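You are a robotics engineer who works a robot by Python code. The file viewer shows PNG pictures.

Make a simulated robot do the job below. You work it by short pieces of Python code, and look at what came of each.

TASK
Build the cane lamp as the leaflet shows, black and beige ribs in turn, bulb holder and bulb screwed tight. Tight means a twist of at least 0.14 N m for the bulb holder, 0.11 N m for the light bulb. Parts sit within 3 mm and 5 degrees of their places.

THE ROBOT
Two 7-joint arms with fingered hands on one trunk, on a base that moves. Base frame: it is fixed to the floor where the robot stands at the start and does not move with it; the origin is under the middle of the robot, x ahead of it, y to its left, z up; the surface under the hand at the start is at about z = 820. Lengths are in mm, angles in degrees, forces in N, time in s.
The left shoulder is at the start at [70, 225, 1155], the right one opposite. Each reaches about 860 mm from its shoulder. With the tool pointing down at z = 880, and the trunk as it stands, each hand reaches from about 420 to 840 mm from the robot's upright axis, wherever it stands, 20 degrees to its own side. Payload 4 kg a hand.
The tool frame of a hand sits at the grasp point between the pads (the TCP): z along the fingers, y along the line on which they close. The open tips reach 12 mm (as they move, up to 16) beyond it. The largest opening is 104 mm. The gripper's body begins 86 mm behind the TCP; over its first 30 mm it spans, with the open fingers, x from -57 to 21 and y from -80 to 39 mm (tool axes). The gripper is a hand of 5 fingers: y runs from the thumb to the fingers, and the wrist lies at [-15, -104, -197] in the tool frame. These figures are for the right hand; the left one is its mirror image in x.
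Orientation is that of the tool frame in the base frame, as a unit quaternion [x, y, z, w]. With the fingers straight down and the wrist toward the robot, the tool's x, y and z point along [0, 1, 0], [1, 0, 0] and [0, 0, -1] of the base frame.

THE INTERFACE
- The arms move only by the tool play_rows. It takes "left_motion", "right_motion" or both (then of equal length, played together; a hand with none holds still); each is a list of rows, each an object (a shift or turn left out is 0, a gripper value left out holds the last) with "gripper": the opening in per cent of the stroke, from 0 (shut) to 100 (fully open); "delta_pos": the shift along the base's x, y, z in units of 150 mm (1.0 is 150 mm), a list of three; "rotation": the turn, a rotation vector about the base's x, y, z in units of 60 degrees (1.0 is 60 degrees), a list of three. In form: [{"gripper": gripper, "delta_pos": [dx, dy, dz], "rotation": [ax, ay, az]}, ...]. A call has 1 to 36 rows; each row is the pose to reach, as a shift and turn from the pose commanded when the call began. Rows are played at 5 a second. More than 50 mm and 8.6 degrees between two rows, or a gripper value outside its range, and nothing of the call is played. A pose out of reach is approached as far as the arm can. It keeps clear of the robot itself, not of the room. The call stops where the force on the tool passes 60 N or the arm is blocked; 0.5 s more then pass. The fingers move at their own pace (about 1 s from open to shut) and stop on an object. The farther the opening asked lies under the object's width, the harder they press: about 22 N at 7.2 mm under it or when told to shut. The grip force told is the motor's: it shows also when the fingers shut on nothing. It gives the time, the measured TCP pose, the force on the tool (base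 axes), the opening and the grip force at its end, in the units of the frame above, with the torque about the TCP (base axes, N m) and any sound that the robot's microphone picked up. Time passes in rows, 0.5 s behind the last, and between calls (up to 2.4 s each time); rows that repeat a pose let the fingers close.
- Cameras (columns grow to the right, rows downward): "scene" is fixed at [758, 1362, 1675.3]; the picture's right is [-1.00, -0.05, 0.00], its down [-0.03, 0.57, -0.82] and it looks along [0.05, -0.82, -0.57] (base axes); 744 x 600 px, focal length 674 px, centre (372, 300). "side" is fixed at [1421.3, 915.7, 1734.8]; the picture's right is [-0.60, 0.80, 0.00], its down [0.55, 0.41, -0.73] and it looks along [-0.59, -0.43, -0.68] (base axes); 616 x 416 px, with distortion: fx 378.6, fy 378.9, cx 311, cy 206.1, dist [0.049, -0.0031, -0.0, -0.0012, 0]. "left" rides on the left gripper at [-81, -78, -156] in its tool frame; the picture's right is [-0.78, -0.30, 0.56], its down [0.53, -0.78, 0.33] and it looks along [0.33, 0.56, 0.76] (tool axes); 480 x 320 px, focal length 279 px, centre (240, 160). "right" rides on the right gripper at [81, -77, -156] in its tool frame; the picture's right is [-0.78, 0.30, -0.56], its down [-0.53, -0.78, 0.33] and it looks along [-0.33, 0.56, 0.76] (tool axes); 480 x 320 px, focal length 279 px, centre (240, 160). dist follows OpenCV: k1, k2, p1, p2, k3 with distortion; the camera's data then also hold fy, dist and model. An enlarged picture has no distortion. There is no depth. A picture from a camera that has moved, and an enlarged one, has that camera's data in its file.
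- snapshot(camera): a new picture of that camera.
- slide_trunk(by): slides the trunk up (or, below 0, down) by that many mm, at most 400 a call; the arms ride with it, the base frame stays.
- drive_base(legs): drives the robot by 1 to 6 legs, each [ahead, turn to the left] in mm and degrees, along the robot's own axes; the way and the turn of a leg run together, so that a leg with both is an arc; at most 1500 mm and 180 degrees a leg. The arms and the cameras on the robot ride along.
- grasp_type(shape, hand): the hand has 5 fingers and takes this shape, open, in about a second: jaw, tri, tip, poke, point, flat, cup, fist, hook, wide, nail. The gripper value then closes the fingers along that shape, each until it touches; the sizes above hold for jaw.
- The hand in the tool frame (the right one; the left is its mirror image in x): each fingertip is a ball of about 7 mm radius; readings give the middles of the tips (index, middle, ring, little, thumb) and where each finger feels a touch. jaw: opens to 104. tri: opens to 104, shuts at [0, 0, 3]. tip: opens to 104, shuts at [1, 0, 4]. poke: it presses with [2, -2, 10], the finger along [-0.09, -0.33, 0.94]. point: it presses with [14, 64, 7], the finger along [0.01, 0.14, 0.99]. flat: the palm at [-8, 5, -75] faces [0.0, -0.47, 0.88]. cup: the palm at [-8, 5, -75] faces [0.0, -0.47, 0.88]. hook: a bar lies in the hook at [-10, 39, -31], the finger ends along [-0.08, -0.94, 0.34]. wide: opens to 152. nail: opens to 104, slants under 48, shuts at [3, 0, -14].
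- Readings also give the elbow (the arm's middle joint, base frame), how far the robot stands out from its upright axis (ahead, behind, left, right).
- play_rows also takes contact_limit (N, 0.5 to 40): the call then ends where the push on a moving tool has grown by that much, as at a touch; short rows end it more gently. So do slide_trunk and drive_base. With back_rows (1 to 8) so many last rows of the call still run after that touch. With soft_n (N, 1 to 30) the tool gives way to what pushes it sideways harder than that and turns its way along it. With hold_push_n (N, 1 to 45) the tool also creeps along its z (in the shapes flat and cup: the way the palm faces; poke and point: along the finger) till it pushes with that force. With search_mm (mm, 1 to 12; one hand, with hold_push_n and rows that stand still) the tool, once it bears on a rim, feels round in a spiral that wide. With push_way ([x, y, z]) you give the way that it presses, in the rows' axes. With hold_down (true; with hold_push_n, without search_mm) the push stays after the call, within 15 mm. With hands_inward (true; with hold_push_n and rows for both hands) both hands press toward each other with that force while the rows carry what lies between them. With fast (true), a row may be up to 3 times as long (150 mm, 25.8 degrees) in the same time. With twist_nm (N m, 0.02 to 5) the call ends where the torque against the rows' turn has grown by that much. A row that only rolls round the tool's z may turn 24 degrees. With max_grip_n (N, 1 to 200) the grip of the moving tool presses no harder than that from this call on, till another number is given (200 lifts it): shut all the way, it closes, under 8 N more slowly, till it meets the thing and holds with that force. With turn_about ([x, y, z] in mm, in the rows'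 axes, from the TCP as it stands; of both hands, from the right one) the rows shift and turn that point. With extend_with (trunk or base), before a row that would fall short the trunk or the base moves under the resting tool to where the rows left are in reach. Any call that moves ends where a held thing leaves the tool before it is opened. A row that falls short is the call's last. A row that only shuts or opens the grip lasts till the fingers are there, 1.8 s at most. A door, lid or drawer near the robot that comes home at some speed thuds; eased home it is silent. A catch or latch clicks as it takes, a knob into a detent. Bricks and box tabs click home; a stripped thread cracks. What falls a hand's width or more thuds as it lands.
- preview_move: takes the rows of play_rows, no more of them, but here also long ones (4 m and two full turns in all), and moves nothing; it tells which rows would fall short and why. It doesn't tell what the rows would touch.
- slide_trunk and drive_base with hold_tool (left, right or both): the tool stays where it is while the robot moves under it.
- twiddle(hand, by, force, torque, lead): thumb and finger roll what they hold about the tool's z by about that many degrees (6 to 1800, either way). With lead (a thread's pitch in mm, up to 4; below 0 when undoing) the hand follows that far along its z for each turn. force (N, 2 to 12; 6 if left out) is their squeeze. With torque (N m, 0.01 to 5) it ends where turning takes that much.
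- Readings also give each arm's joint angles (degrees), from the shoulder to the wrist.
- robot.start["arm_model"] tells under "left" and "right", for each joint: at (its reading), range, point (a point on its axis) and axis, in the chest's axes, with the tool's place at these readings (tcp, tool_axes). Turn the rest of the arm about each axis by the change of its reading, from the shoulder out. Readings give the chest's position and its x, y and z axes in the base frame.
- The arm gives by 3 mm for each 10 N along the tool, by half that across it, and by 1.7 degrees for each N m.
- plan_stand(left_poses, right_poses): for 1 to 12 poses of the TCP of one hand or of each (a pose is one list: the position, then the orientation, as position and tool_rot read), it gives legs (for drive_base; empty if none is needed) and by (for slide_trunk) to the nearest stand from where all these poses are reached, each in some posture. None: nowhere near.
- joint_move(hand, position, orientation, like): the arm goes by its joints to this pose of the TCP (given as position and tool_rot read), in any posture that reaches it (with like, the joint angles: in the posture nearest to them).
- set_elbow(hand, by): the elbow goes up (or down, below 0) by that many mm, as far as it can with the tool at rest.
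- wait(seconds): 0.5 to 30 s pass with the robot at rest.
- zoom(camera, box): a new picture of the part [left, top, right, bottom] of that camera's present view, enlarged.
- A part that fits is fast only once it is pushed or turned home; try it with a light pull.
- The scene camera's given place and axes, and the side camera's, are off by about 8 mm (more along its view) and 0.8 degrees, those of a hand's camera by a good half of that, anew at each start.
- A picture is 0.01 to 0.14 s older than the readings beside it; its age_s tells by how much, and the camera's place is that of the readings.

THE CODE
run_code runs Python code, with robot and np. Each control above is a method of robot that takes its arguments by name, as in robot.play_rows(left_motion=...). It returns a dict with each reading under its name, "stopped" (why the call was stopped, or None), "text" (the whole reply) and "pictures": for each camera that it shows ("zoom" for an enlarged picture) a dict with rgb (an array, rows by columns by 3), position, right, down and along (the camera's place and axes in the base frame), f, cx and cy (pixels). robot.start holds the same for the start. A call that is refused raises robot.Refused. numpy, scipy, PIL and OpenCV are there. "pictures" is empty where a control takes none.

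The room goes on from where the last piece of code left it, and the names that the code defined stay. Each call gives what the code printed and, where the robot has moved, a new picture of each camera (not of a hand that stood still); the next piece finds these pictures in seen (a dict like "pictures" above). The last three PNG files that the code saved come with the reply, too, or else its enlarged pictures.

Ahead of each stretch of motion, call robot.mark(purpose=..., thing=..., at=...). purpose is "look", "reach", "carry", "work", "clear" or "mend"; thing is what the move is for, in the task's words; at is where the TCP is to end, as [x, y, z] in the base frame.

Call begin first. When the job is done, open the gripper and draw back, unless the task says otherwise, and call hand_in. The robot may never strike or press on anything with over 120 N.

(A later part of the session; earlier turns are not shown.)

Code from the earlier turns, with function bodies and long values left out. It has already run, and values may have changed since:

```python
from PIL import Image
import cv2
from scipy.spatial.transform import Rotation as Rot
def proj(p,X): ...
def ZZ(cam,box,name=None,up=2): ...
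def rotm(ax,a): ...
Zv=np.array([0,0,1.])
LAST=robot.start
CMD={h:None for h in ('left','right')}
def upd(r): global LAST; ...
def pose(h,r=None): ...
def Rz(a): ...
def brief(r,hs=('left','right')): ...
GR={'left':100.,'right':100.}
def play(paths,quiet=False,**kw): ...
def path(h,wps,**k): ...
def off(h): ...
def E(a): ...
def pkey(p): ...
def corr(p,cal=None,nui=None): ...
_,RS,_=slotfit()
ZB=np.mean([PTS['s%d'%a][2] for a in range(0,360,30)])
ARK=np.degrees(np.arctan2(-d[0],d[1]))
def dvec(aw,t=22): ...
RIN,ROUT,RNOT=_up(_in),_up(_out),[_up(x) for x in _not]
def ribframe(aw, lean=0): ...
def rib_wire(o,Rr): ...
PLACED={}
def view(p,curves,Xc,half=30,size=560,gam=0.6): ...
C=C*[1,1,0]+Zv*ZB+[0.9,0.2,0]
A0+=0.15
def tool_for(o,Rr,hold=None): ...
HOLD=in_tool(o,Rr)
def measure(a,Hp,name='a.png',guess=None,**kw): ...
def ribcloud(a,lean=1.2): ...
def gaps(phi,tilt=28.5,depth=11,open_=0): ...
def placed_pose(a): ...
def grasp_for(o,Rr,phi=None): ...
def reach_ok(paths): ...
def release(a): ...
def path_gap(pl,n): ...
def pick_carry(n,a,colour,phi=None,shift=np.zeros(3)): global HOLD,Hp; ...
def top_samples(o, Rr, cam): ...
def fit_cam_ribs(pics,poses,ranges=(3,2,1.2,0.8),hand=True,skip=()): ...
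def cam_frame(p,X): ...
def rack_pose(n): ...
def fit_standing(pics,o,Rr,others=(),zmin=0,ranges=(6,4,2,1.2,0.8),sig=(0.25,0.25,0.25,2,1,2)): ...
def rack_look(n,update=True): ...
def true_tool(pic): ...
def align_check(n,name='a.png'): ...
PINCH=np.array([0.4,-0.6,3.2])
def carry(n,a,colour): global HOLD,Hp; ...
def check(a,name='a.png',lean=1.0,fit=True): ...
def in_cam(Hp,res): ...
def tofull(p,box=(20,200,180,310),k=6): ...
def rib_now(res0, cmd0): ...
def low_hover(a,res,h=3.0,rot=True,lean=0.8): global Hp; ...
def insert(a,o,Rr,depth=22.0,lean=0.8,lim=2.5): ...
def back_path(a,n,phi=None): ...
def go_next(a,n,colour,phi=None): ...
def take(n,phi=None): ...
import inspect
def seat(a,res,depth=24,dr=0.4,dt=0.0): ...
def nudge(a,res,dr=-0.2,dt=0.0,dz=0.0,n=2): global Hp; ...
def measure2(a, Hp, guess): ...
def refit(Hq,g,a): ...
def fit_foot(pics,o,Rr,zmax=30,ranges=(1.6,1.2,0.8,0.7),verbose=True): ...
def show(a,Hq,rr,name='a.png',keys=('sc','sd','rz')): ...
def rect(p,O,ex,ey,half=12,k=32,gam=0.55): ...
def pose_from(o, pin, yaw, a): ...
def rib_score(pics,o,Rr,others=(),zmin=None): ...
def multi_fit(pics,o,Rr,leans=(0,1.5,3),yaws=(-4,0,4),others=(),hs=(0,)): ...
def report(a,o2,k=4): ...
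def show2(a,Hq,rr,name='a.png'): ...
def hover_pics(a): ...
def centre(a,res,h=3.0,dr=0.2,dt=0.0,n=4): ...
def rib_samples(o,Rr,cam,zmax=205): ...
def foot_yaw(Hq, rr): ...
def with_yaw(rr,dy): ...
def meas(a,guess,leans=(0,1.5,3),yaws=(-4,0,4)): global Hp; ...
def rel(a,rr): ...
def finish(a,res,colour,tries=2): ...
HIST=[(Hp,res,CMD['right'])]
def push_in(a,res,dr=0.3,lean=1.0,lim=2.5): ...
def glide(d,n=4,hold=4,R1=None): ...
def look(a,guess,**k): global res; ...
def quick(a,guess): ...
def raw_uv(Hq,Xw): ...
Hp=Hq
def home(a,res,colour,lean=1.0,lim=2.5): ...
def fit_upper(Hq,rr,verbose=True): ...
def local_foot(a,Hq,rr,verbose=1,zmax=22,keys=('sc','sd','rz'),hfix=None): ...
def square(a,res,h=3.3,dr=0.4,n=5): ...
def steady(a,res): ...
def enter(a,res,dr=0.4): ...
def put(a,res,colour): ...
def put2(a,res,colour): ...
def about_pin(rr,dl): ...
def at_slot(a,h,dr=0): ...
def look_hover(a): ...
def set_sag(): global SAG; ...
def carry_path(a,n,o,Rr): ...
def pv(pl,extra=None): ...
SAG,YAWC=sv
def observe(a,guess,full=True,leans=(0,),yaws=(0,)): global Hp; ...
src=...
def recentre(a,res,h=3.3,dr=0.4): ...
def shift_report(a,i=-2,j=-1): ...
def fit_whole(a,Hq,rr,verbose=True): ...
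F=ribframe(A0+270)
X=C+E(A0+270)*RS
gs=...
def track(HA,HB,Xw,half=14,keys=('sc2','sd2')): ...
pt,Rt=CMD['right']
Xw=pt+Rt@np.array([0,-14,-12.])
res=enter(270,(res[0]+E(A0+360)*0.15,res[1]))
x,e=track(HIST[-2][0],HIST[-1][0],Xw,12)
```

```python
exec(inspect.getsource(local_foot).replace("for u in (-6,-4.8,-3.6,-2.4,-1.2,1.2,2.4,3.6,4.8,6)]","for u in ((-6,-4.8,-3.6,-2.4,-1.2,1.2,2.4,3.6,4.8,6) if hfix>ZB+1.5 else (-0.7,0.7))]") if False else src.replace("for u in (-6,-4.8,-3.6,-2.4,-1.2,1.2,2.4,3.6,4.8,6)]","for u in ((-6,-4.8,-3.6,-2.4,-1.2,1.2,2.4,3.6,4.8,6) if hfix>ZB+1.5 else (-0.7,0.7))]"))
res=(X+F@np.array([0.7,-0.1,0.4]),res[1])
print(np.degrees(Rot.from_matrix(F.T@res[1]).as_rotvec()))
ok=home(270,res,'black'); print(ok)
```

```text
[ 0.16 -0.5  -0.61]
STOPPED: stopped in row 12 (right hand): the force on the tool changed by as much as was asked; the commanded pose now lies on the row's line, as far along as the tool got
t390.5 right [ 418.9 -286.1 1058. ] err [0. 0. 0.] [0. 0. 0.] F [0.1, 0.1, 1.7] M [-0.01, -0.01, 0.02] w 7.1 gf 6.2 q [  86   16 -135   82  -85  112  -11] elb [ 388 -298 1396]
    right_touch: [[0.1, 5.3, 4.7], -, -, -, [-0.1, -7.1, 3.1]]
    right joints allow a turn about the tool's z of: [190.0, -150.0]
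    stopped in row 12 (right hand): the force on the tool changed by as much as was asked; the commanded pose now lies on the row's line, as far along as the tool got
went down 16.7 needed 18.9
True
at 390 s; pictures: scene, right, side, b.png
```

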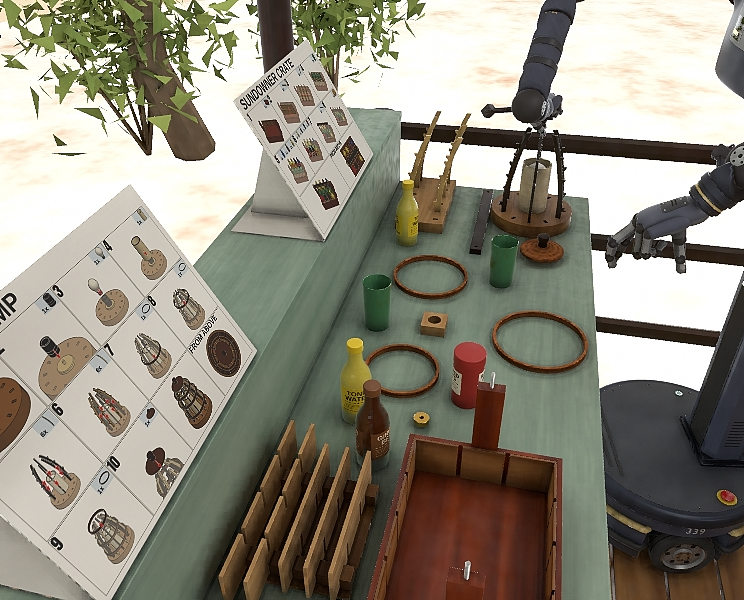

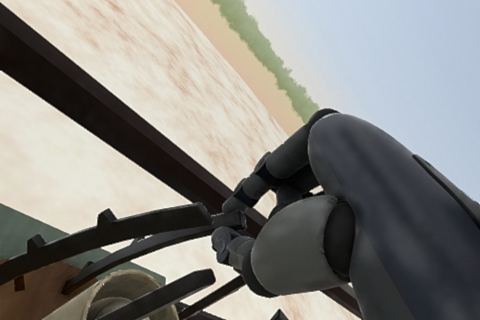

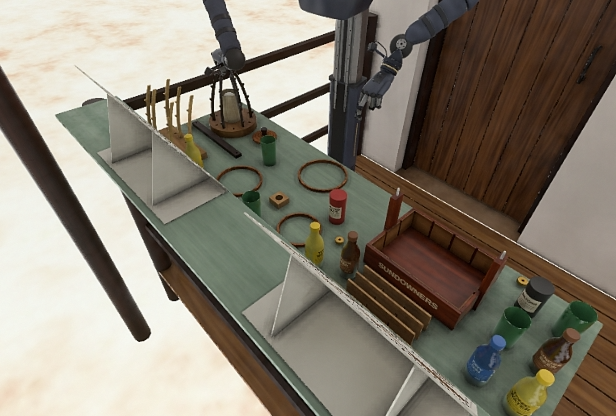

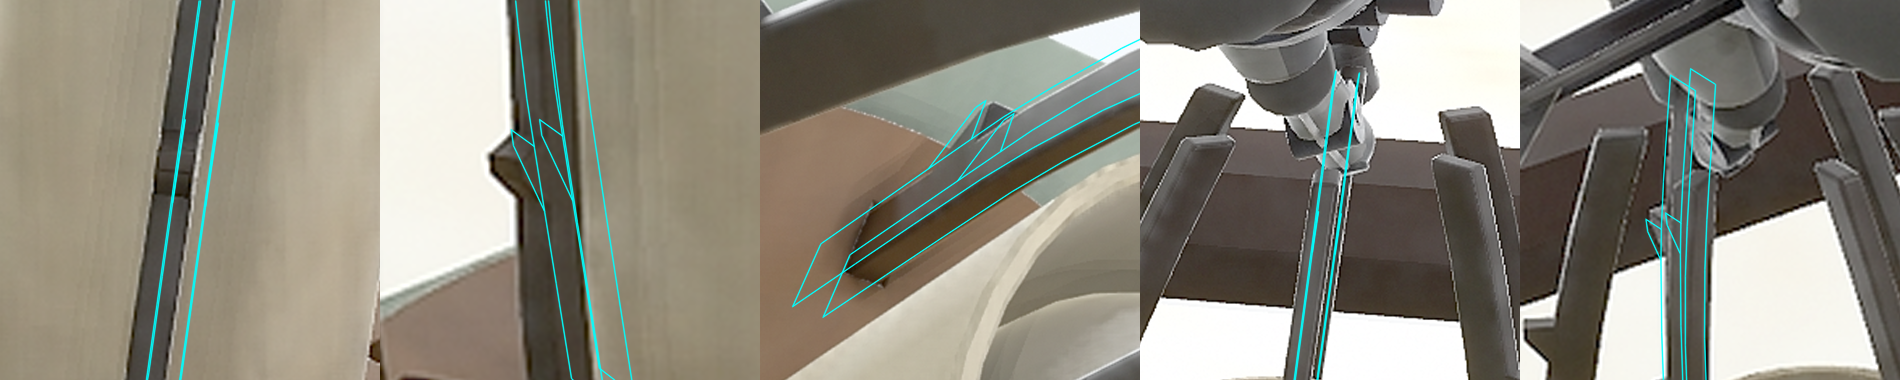

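```python
def take(n,phi=None):
    d,im,wide=rack_look(n); Image.fromarray(im).save('b.png')
    if np.linalg.norm(d)>3: print('RIB NOT WHERE EXPECTED'); return None
    pt,Rt=true_tool(wide); co=pt-CMD['right'][0]; print('true-cmd',co,'reading-cmd',off('right'))
    if np.linalg.norm(co-off('right'))>3: print('CAMERA FIT DOUBTFUL'); return None
    co=co*0.6
    pg,Rg=grasp_for(*rack_pose(n),phi); pg=pg-co
    r=play({'right':path('right',[(pg-dvec(ARK)*16,Rg),(pg,Rg)],v=11)},quiet=True)
    return pinch(n)
def pinch(n):
    pg,Rg=CMD['right']
    rel_=align_check(n,'c.png'); tg=Rg.T@E(ARK+90); e=(rel_-PINCH)@tg; ey_=rel_[1]+0.25
    if abs(e)>2.5 or abs(ey_)>3: print('OFF'); return None
    pl=[]
    if abs(e)>0.7 or abs(ey_)>0.8: pg=pg+E(ARK+90)*e+Rg[:,1]*ey_; pl=[(pg,Rg,GR['right'])]
    r=play({'right':pl+[(pg,Rg,0.)]},max_grip_n=6,quiet=True); t=r.get('right_touch'); print('touch',t,'w',r['right_grip_width'])
    if not t or t[0] is None or t[4] is None or not (9<t[0][1]-t[4][1]<15): print('BAD GRIP'); return None
    set_sag()
    return True
ok=go_next(270,'N1','beige'); print(ok)
o_,R_=placed_pose(270); cv=[(w,(0,255,255)) for b in PLACED for w in rib_wire(*placed_pose(b))]
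s1=ZZ('scene',[470,110,595,211]); s2=ZZ('side',[178,60,282,130])
Image.fromarray(np.hstack([view(s1,cv,C+Zv*150,100,800),view(s2,cv,C+Zv*150,100,800)])).save('a.png')
```

```text
PREVIEW 40 right hand would fall short: row 10, 11, 12, 13, 14 (row 10: joint 3, 6 at its end (1 is at the shoulder); short by 8.0 mm and 12.0 degrees; another posture of the arm reaches the last pose; with extend_with the robot looks for a place from which the rows are in reach)
None
at 392 s; pictures: scene, right, side, a.png
```

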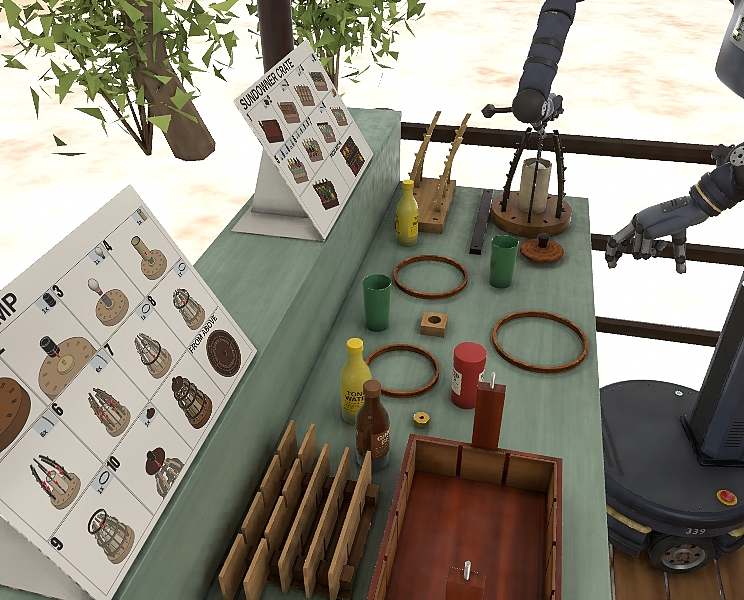

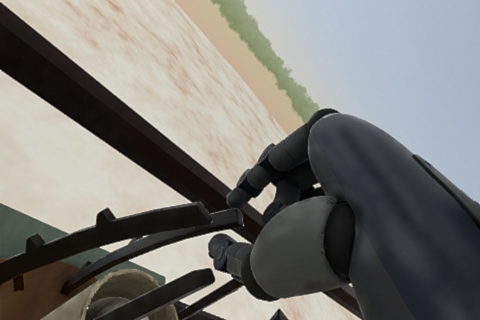

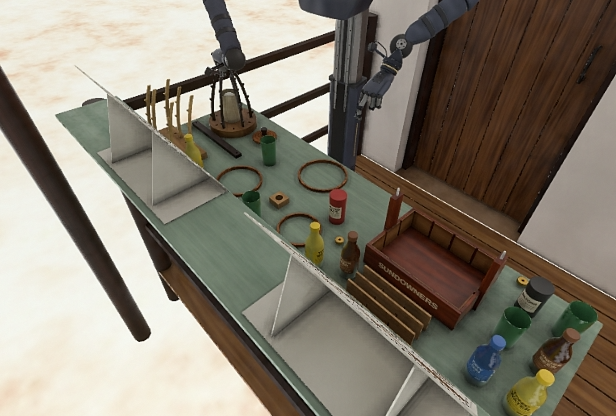

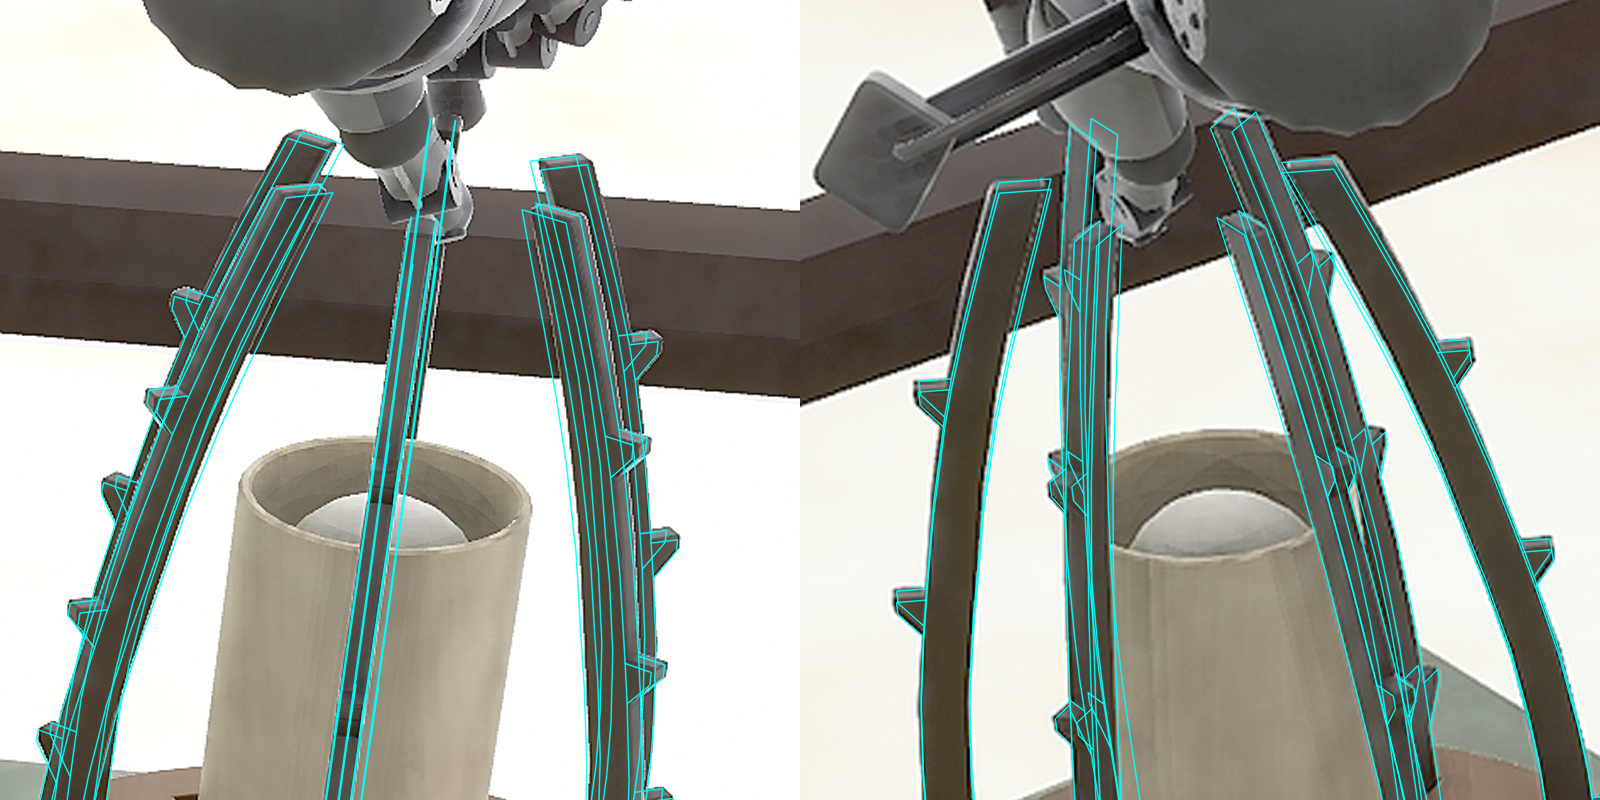

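```python
def back_path(a,n,phi=None,up=14):
    p0,R0_=CMD['right']; pg,Rg=grasp_for(*rack_pose(n),phi); pre=pg-dvec(ARK)*34
    up1=p0-dvec(A0+a,15)*38; up2=up1+Zv*22; hi=pre-dvec(ARK)*10+Zv*22; hi[2]=max(hi[2],up2[2]-8)
    R1=rotm(E(A0+a+90),np.radians(up))@R0_ if a>200 else R0_
    if a>200: up2=up2+E(A0+a)*14
    w=[(up1,R0_),(up2,Rz(-8 if a>200 else 0)@R1)]
    k=int(abs(a)//50)
    for i in range(1,k+1):
        u=i/(k+1); b=a-(a+A0-ARK)*u
        w.append((up2+(hi-up2)*u**1.8+(E(A0+b)*22*(1-u) if a>200 else 0),Rz(b-a)@(R1 if b>150 else R0_)))
    w+=[(hi,Rg),(pre,Rg)]
    pl=path('right',w,v=28,w=7.8,blend=0.45)
    return [(p,R,17. if i<4 else 30.) for i,(p,R,_) in enumerate(pl)]
print(CMD['right'][1][:,2],(rotm(E(A0+270+90),np.radians(14))@CMD['right'][1])[:,2])
pl=back_path(270,'N1'); print(len(pl),pv(pl)); print(np.array([p for p,_,_ in pl])[::3].round())
```

```text
[-0.34 -0.42 -0.84] [-0.3  -0.2  -0.93]
40 every row is in reach
[[ 419. -284. 1065.]
 [ 419. -287. 1111.]
 [ 414. -294. 1117.]
 [ 415. -293. 1116.]
 [ 425. -284. 1116.]
 [ 439. -275. 1116.]
 [ 457. -266. 1115.]
 [ 478. -259. 1114.]
 [ 502. -253. 1114.]
 [ 527. -247. 1113.]
 [ 553. -241. 1112.]
 [ 580. -233. 1111.]
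 [ 608. -224. 1110.]
 [ 619. -222. 1078.]]
at 392 s; pictures: scene, side
```

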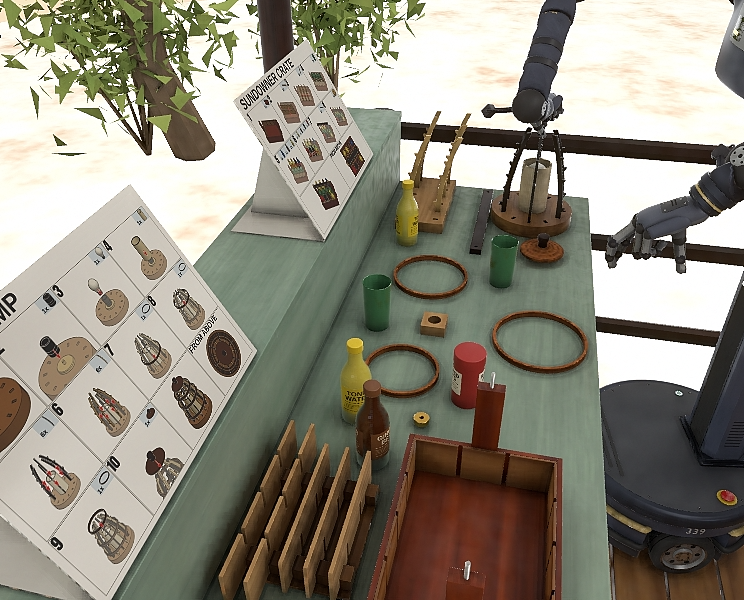

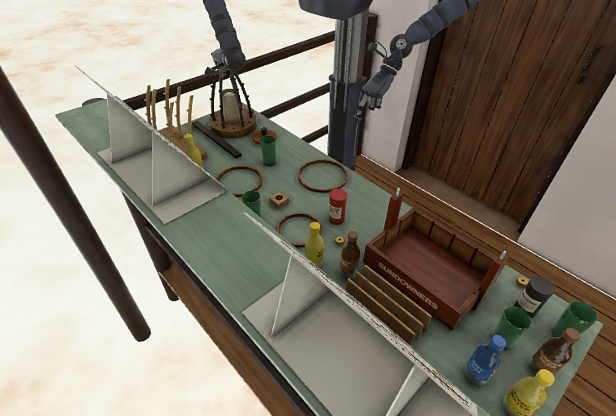

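```python
def go_on(a,n,colour):
    pg,Rg=grasp_for(*rack_pose(n))
    robot.mark(purpose='reach',thing=colour+' rib',at=[float(x) for x in pg])
    pl=back_path(a,n)
    if not reach_ok({'right':pl}): return None
    r=play({'right':pl})
    if r.get('stopped'): return None
    return take(n)
ok=go_on(270,'N1','beige'); print(ok)
cv=[(w,(0,255,255)) for b in PLACED for w in rib_wire(*placed_pose(b))]
s1=ZZ('scene',[470,110,595,211]); s2=ZZ('side',[178,60,282,130])
Image.fromarray(np.hstack([view(s1,cv,C+Zv*150,100,800),view(s2,cv,C+Zv*150,100,800)])).save('a.png')
```

```text
t400.9 right [ 619.6 -221.6 1077.3] err [ 0.21  0.31 -1.01] [-0.12  0.02 -0.21] F [-0.6, -0.5, 0.1] M [0.03, 0.0, -0.02] w 25.9 gf 0.2 q [ 22  23 -38  99 -27 -70  53] elb [ 198 -342 1152]
    right joints allow a turn about the tool's z of: [110.0, -250.0]
N1 cam [-1.89 -1.41  2.07 -0.02  0.05 -0.05] | pinch point off by (radial,tang,z) [-0.08  0.69  0.25] [-0.99  0.66  0.05 -0.2   0.28  0.75]
true-cmd [ 1.4  -0.37 -1.3 ] reading-cmd [ 0.21  0.31 -1.01]
rib pinch point in true tool [ 0.42 -0.46  3.28] sideways error 0.00 reading says -0.50
touch [[1.6, 4.9, 4.0], None, None, None, [0.6, -7.0, 2.7]] w 11.1
yc -1.0499999999999998 sag 0.9374999999999998
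True
at 404 s; pictures: scene, right, side, b.png, c.png, a.png
```

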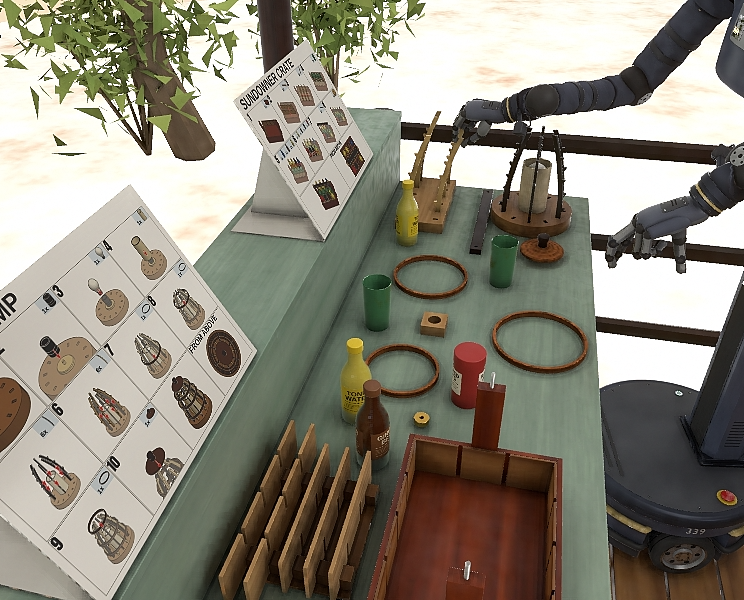

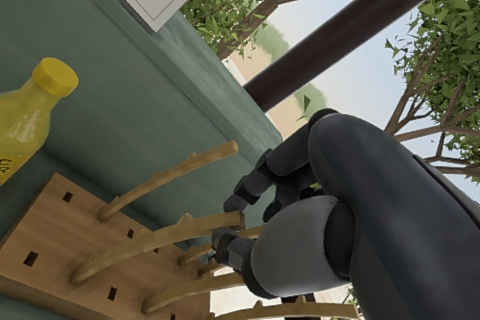

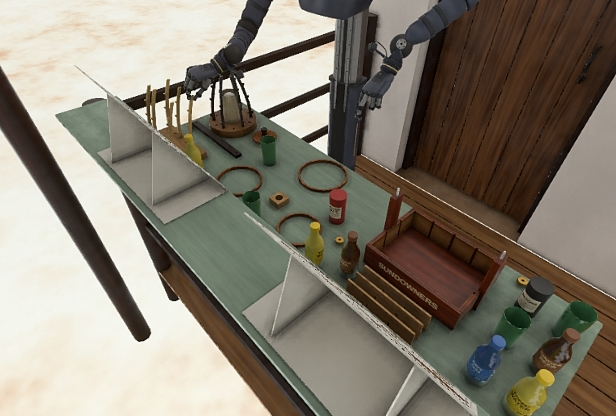

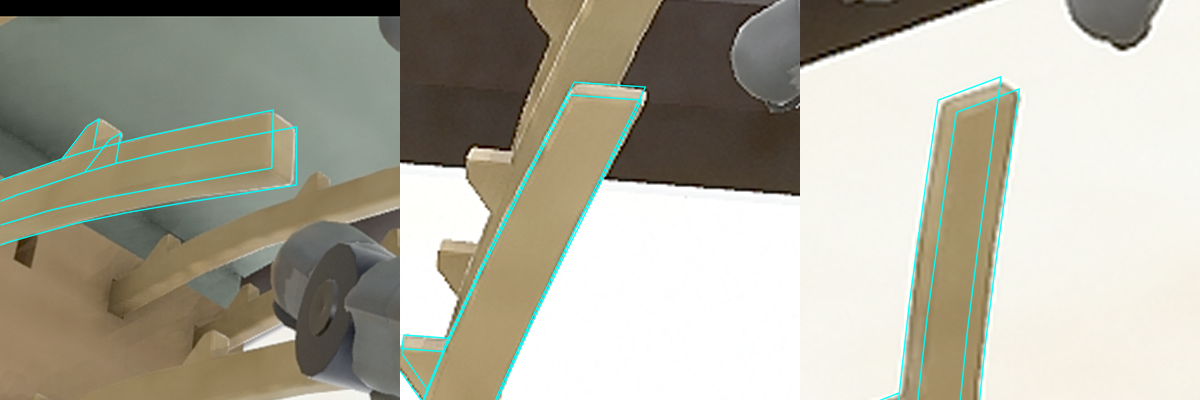

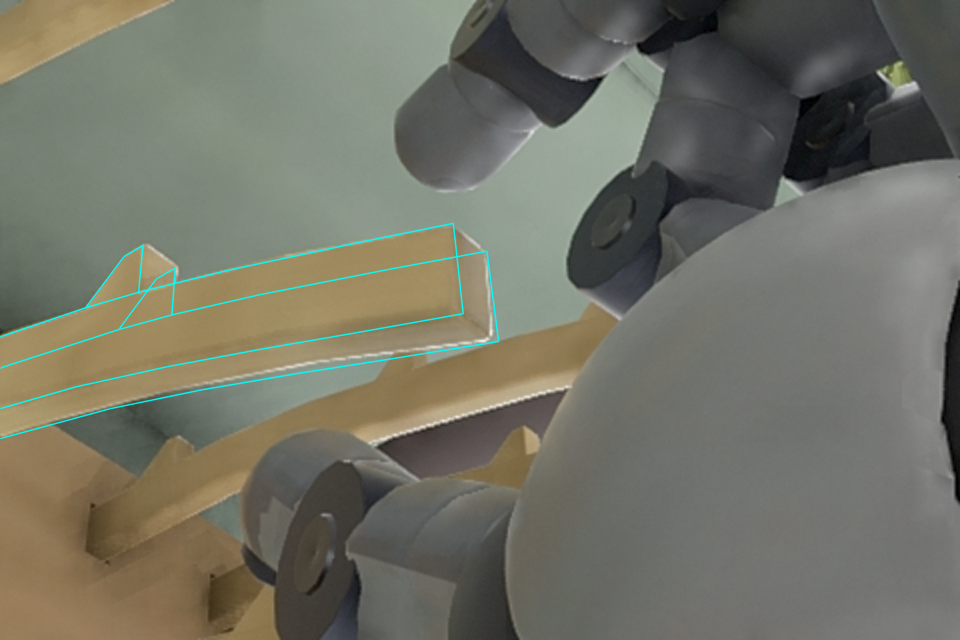

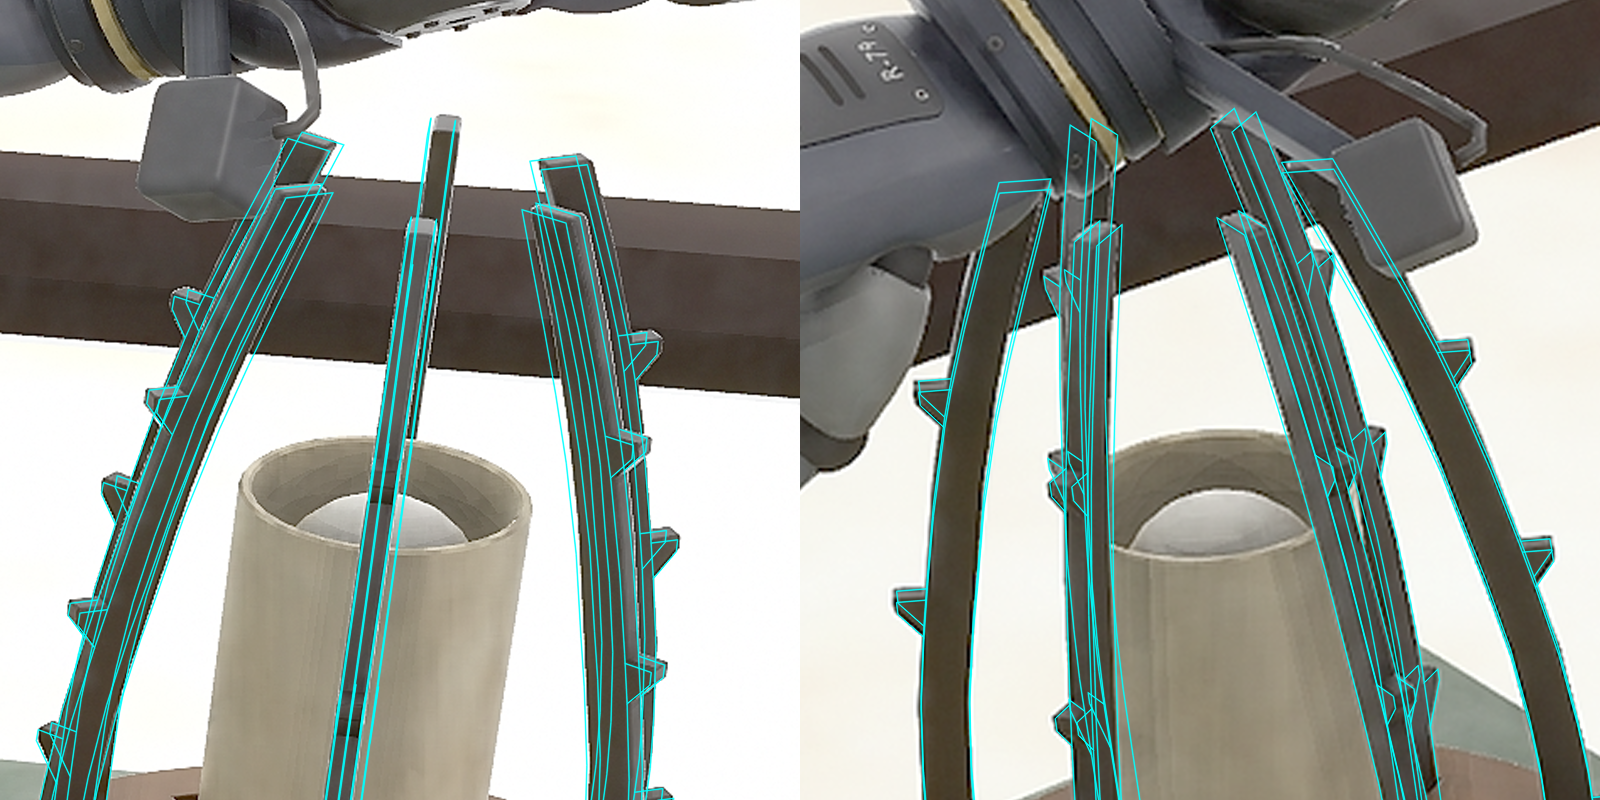

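```python
def look_hover(a):
    upd(robot.wait(seconds=1.0))
    p,R=pose('right'); return observe(a,about_pin((p+R@HOLD[0],R@HOLD[1]),SAG),leans=(0,1.3,2.6,-1.3,-2.6),yaws=(-1,3))
res=carry('N1',240,'beige')
```

```text
rows 42 gaps (np.float64(23.271330253163953), np.float64(35.49008025951893))
t413.2 right [ 404.  -279.9 1078.2] err [ 1.68 -0.53 -1.11] [-0.07  0.    0.15] F [-0.6, -0.3, -0.7] M [-0.02, 0.04, 0.04] w 7.6 gf 6.3 q [  85   22 -129   72  -65  116    0] elb [ 380 -339 1395]
    right_touch: [[1.0, 5.0, 3.8], -, -, -, [0.2, -7.4, 2.8]]
    right joints allow a turn about the tool's z of: [170.0, -170.0]
base [ 428.66 -250.    853.32] -12.506385078994361 moved [ 0.    0.03 -0.01] res 0.13 [74, 89]
cam [-0.01 -0.39  0.11  0.29  0.01  0.03] res 0.04 [3, 1]
289 [8.26 0.38 4.98] [ 0.52 -2.98 -3.46]
upper [(119, 3.79), (117, 3.95), (117, 3.9)] expected 4.38
LOCAL 56 [8.38 0.32 4.24] ['scene n26 0.01', 'right n13 -0.01'] | others [0.31, 0.31, 0.3]
foot edges (shift,yaw,weight): [(-0.11, 0.5, 24.0), (0.66, 5.1, 9.1)]
rot [ 0.43 -2.98 -3.03]
at 414 s; pictures: scene, right, side, a.png
```

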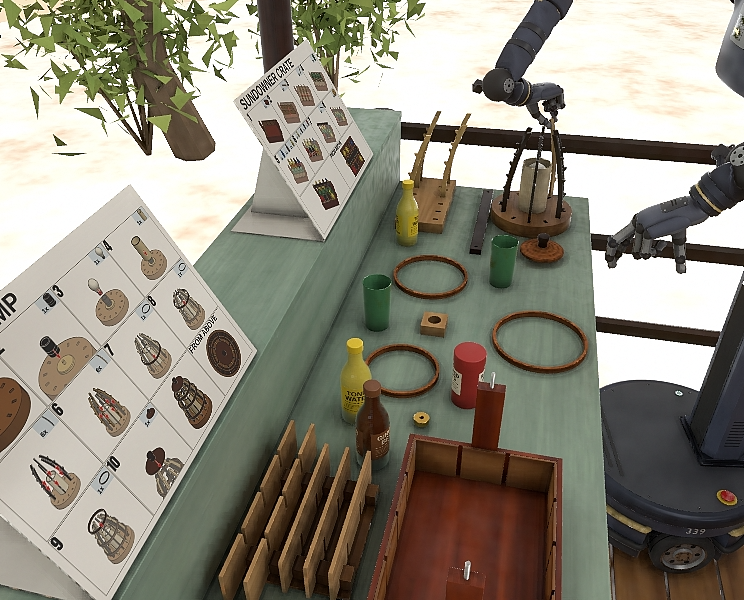

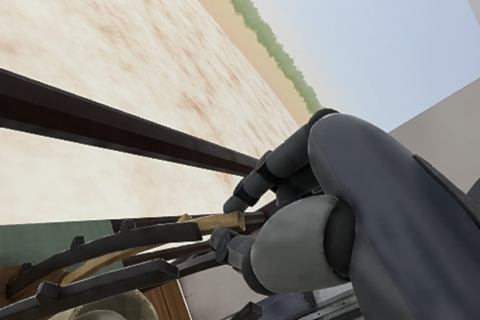

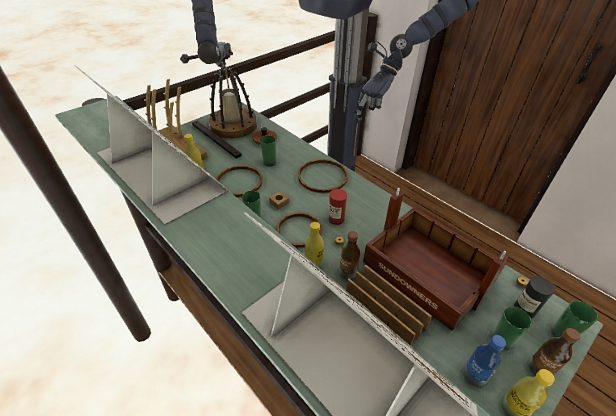

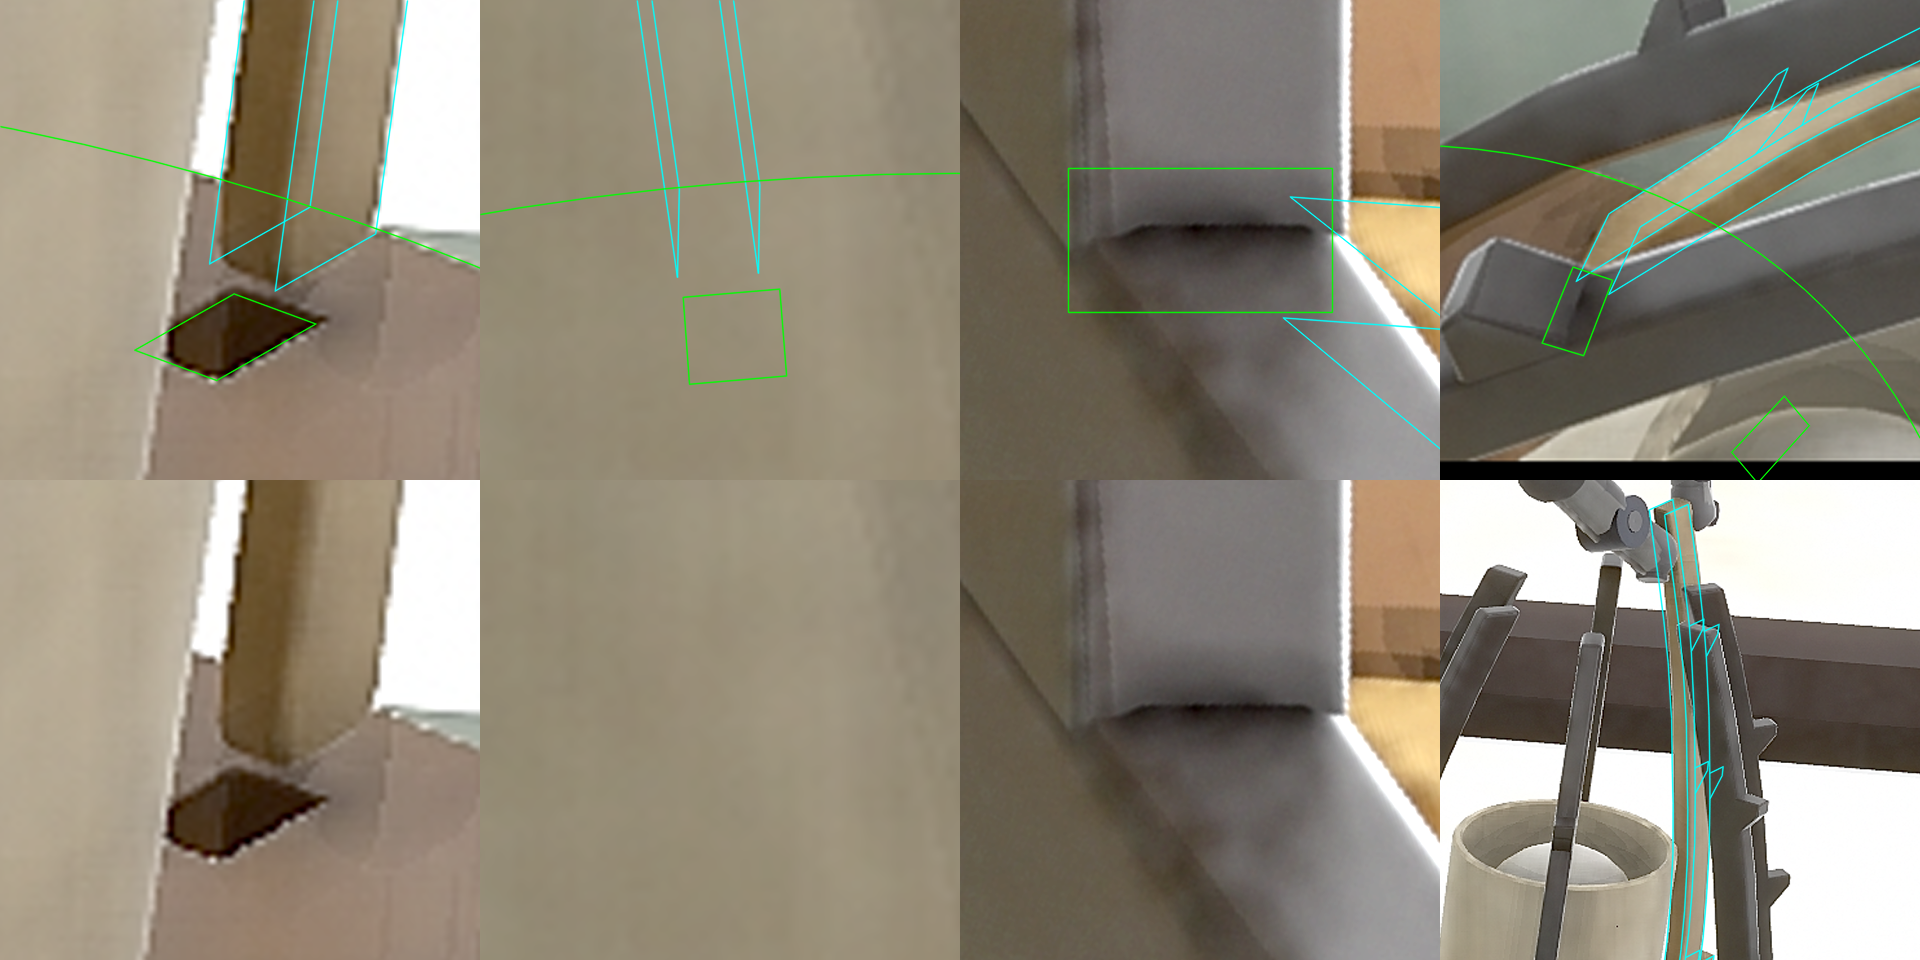

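```python
a=240; X=C+E(A0+a)*RS; F=ribframe(A0+a)
cmd0=CMD['right']; p,R=cmd0
t1=tool_for(X+E(A0+a)*0.4+Zv*3.6,F@Rot.from_rotvec(np.radians([0.2,-0.8,0.5])).as_matrix(),(R.T@(res[0]-p),R.T@res[1]))
print(F.T@(t1[0]-p),pv([(t1[0],t1[1],None)],-Zv*22))
glide(t1[0]-p,n=5,hold=4,R1=t1[1])
Hp=hover_pics(a); g=rib_now(res,cmd0); show2(a,Hp,g); brief(LAST,['right'])
Image.fromarray(np.hstack([view(Hp['rz'],[],X,22,700),view(Hp['rw'],[],X+Zv*20,70,700)])).save('b.png')
```

```text
[ 0.52 -2.07  1.07] every row is in reach
t416.4 right [ 401.4 -277.9 1079.9] err [ 0.95  0.46 -0.48] [-0.14 -0.11  0.03] F [-0.1, 0.0, -0.7] M [-0.02, -0.03, -0.04] w 7.6 gf 5.7 q [  86   23 -128   76  -67  114    0] elb [ 377 -344 1403]
    left_mean force: [-0.06, -0.05, 0.07]
    right_mean force: [0.1, 0.0, -0.19]
    right_touch: [[0.6, 4.9, 4.8], -, -, -, [2.0, -7.8, 3.1]]
at 416 s; pictures: scene, right, side, a.png, b.png
```

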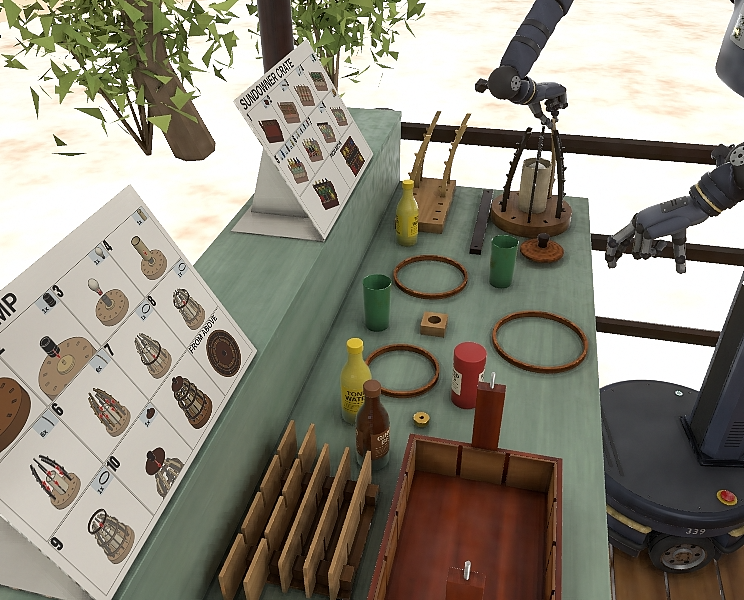

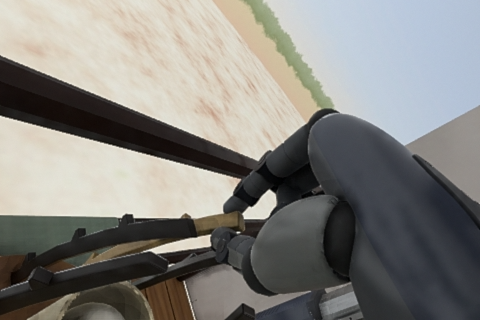

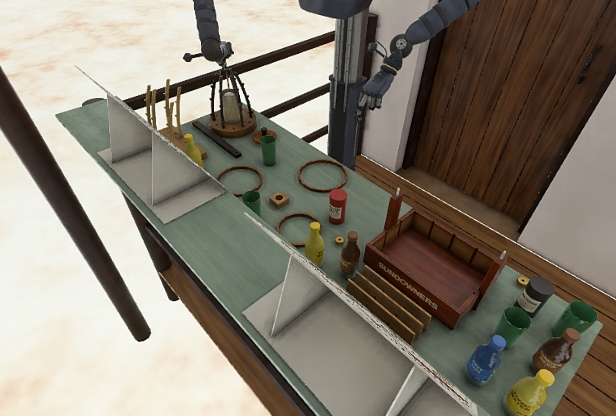

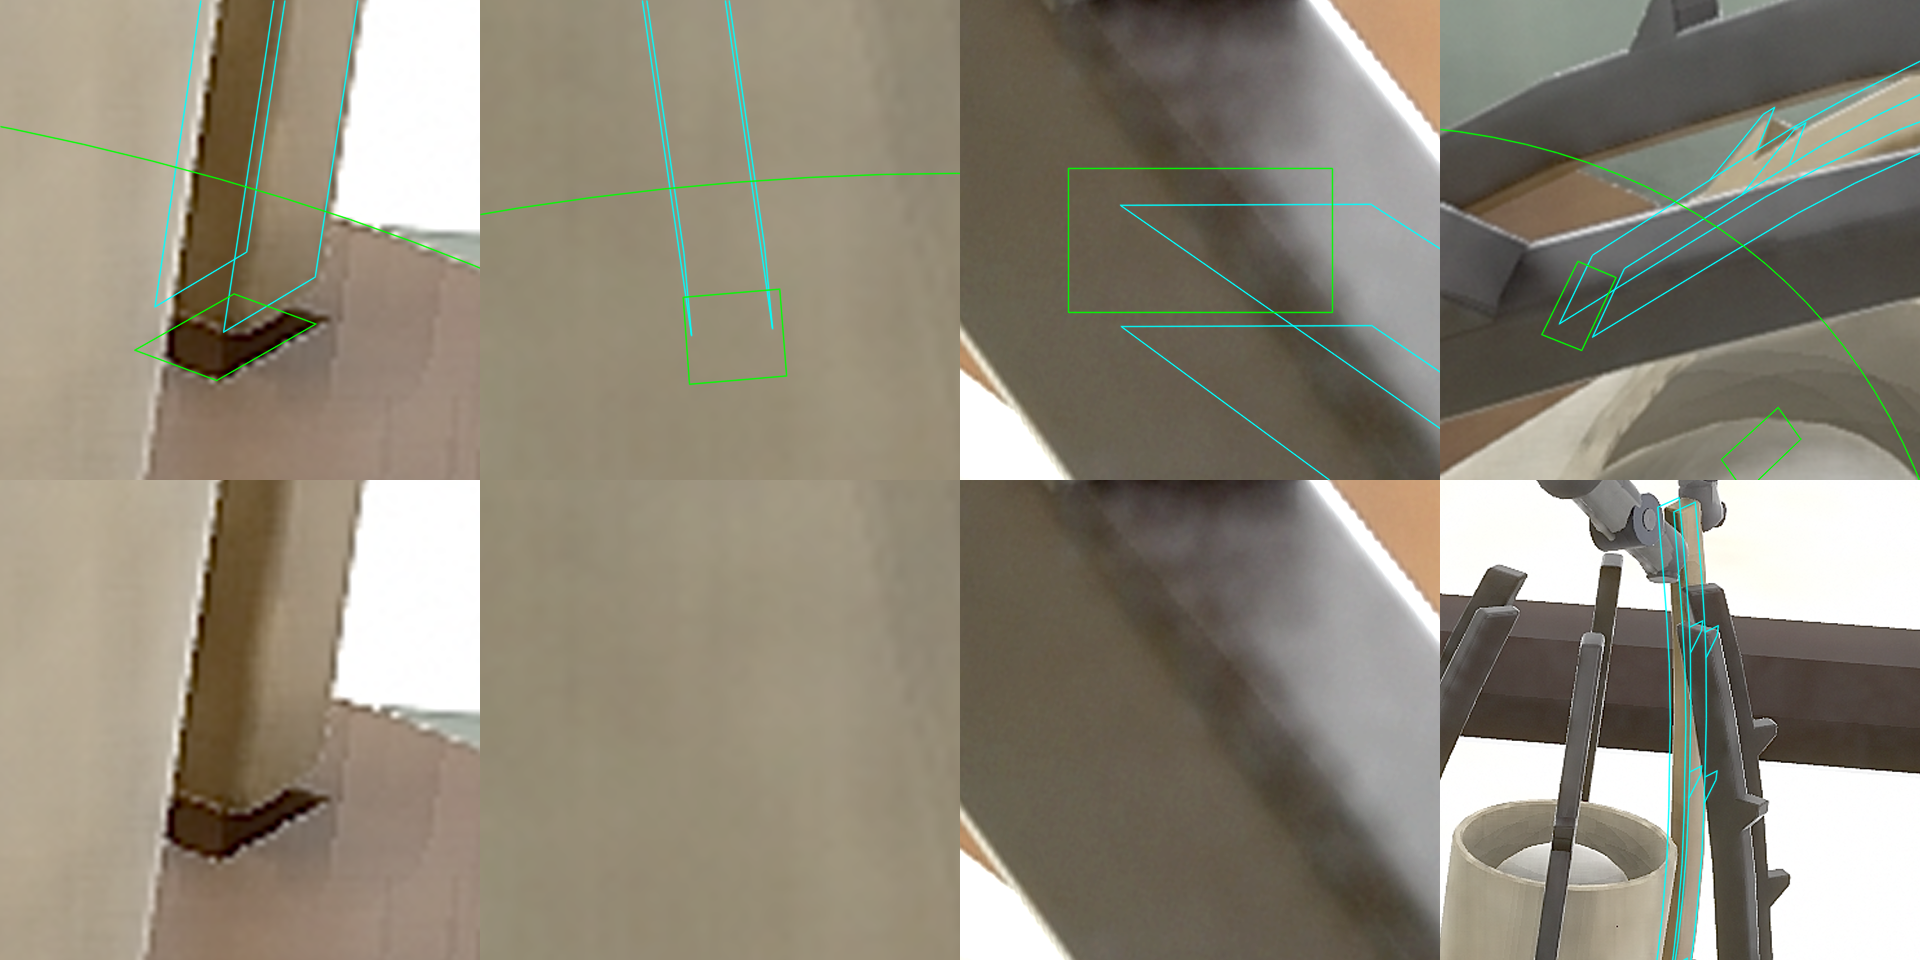

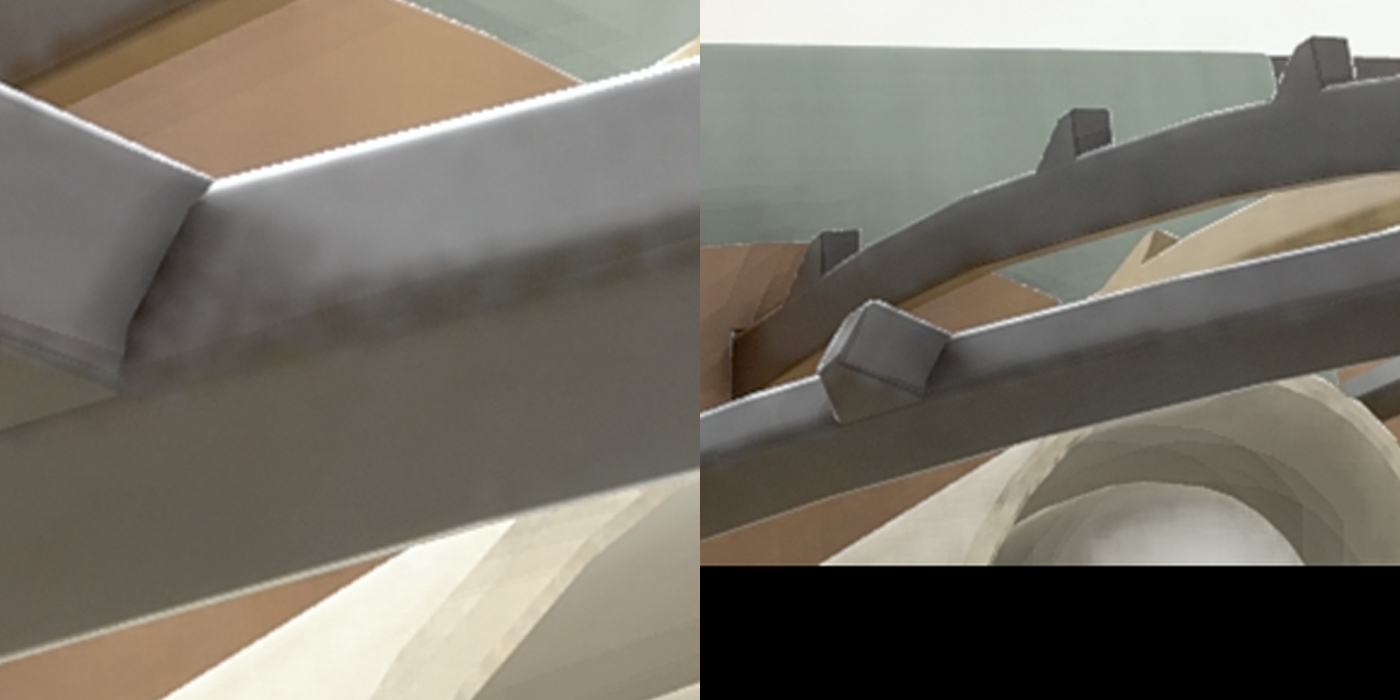

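```python
def rib_hit(Pw,cam,o,Rr,marg=0.6):
    # does the sight line from each point to cam pass through this rib (with its notches)?
    a_=(Pw-o)@Rr; b_=Rr.T@(cam-o); hit=np.zeros(len(Pw),bool)
    for y in (-3-marg,0,3+marg):
        t=(y-a_[:,1])/(b_[1]-a_[:,1]+1e-9); Q=a_+t[:,None]*(b_-a_); z=Q[:,2]
        xo=np.interp(z,ROUT[:,1],ROUT[:,0])
        for n in RNOT: xo=np.where((z>n[0,1])&(z<n[2,1]+marg),np.maximum(xo,np.interp(z,n[:3,1],n[:3,0])),xo)
        hit|=(t>0.005)&(t<1)&(z>18)&(z<228+marg)&(Q[:,0]>np.interp(z,RIN[:,1],RIN[:,0])-marg)&(Q[:,0]<xo+marg)
    return hit
def tube_hit(Pw,cam):
    d=cam-Pw; d/=np.linalg.norm(d,axis=1)[:,None]; ts=np.arange(2,330,2.); Q=Pw[:,None]+ts[None,:,None]*d[:,None]
    return ((np.linalg.norm(Q[...,:2]-C[:2],axis=2)<37)&(Q[...,2]<ZB+126)&(Q[...,2]>ZB)).any(1)
cam0=corr(Hp['rz'])['position']; print(F.T@(cam0-X))
G=np.array([[x,y,0] for x in np.linspace(-7,9,9) for y in np.linspace(-5,4,5)]); Gw=X+G@F.T
for lean in (-6,-4,-2,0,2,3,4,5,6,7,8,10):
    row=[]
    for roll in (-1.5,0,1.5):
        cam=X+F@Rot.from_rotvec(np.radians([roll,lean+0.8,0])).as_matrix()@F.T@(cam0-X)
        h={b:rib_hit(Gw,cam,*(placed_pose(a+b)[0],ribframe(A0+a+b,0.7)),1.2) for b in (30,60,90,120,150)}; t=tube_hit(Gw,cam)
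        row.append('black %2d, all %2d'%((~(t|h[30]|h[90]|h[150])).sum(),(~(t|np.any(list(h.values()),0))).sum()))
    print(lean,row)
```

```text
[-159.23  106.06  309.2 ]
-6 ['black 38, all 38', 'black 39, all 39', 'black 25, all 25']
-4 ['black 10, all 10', 'black 23, all 23', 'black 32, all 32']
-2 ['black  0, all  0', 'black  1, all  1', 'black  9, all  9']
0 ['black  0, all  0', 'black  0, all  0', 'black  0, all  0']
2 ['black 27, all 25', 'black 13, all 13', 'black  1, all  1']
3 ['black 42, all 30', 'black 32, all 26', 'black 18, all 17']
4 ['black 45, all 21', 'black 45, all 26', 'black 38, all 27']
5 ['black 45, all  9', 'black 45, all 14', 'black 45, all 19']
6 ['black 45, all  0', 'black 45, all  2', 'black 45, all  5']
7 ['black 45, all  0', 'black 45, all  0', 'black 45, all  0']
8 ['black 42, all  0', 'black 43, all  0', 'black 45, all  0']
10 ['black 28, all  0', 'black 29, all  0', 'black 32, all  2']
at 416 s; pictures: none, as the robot has not moved
```

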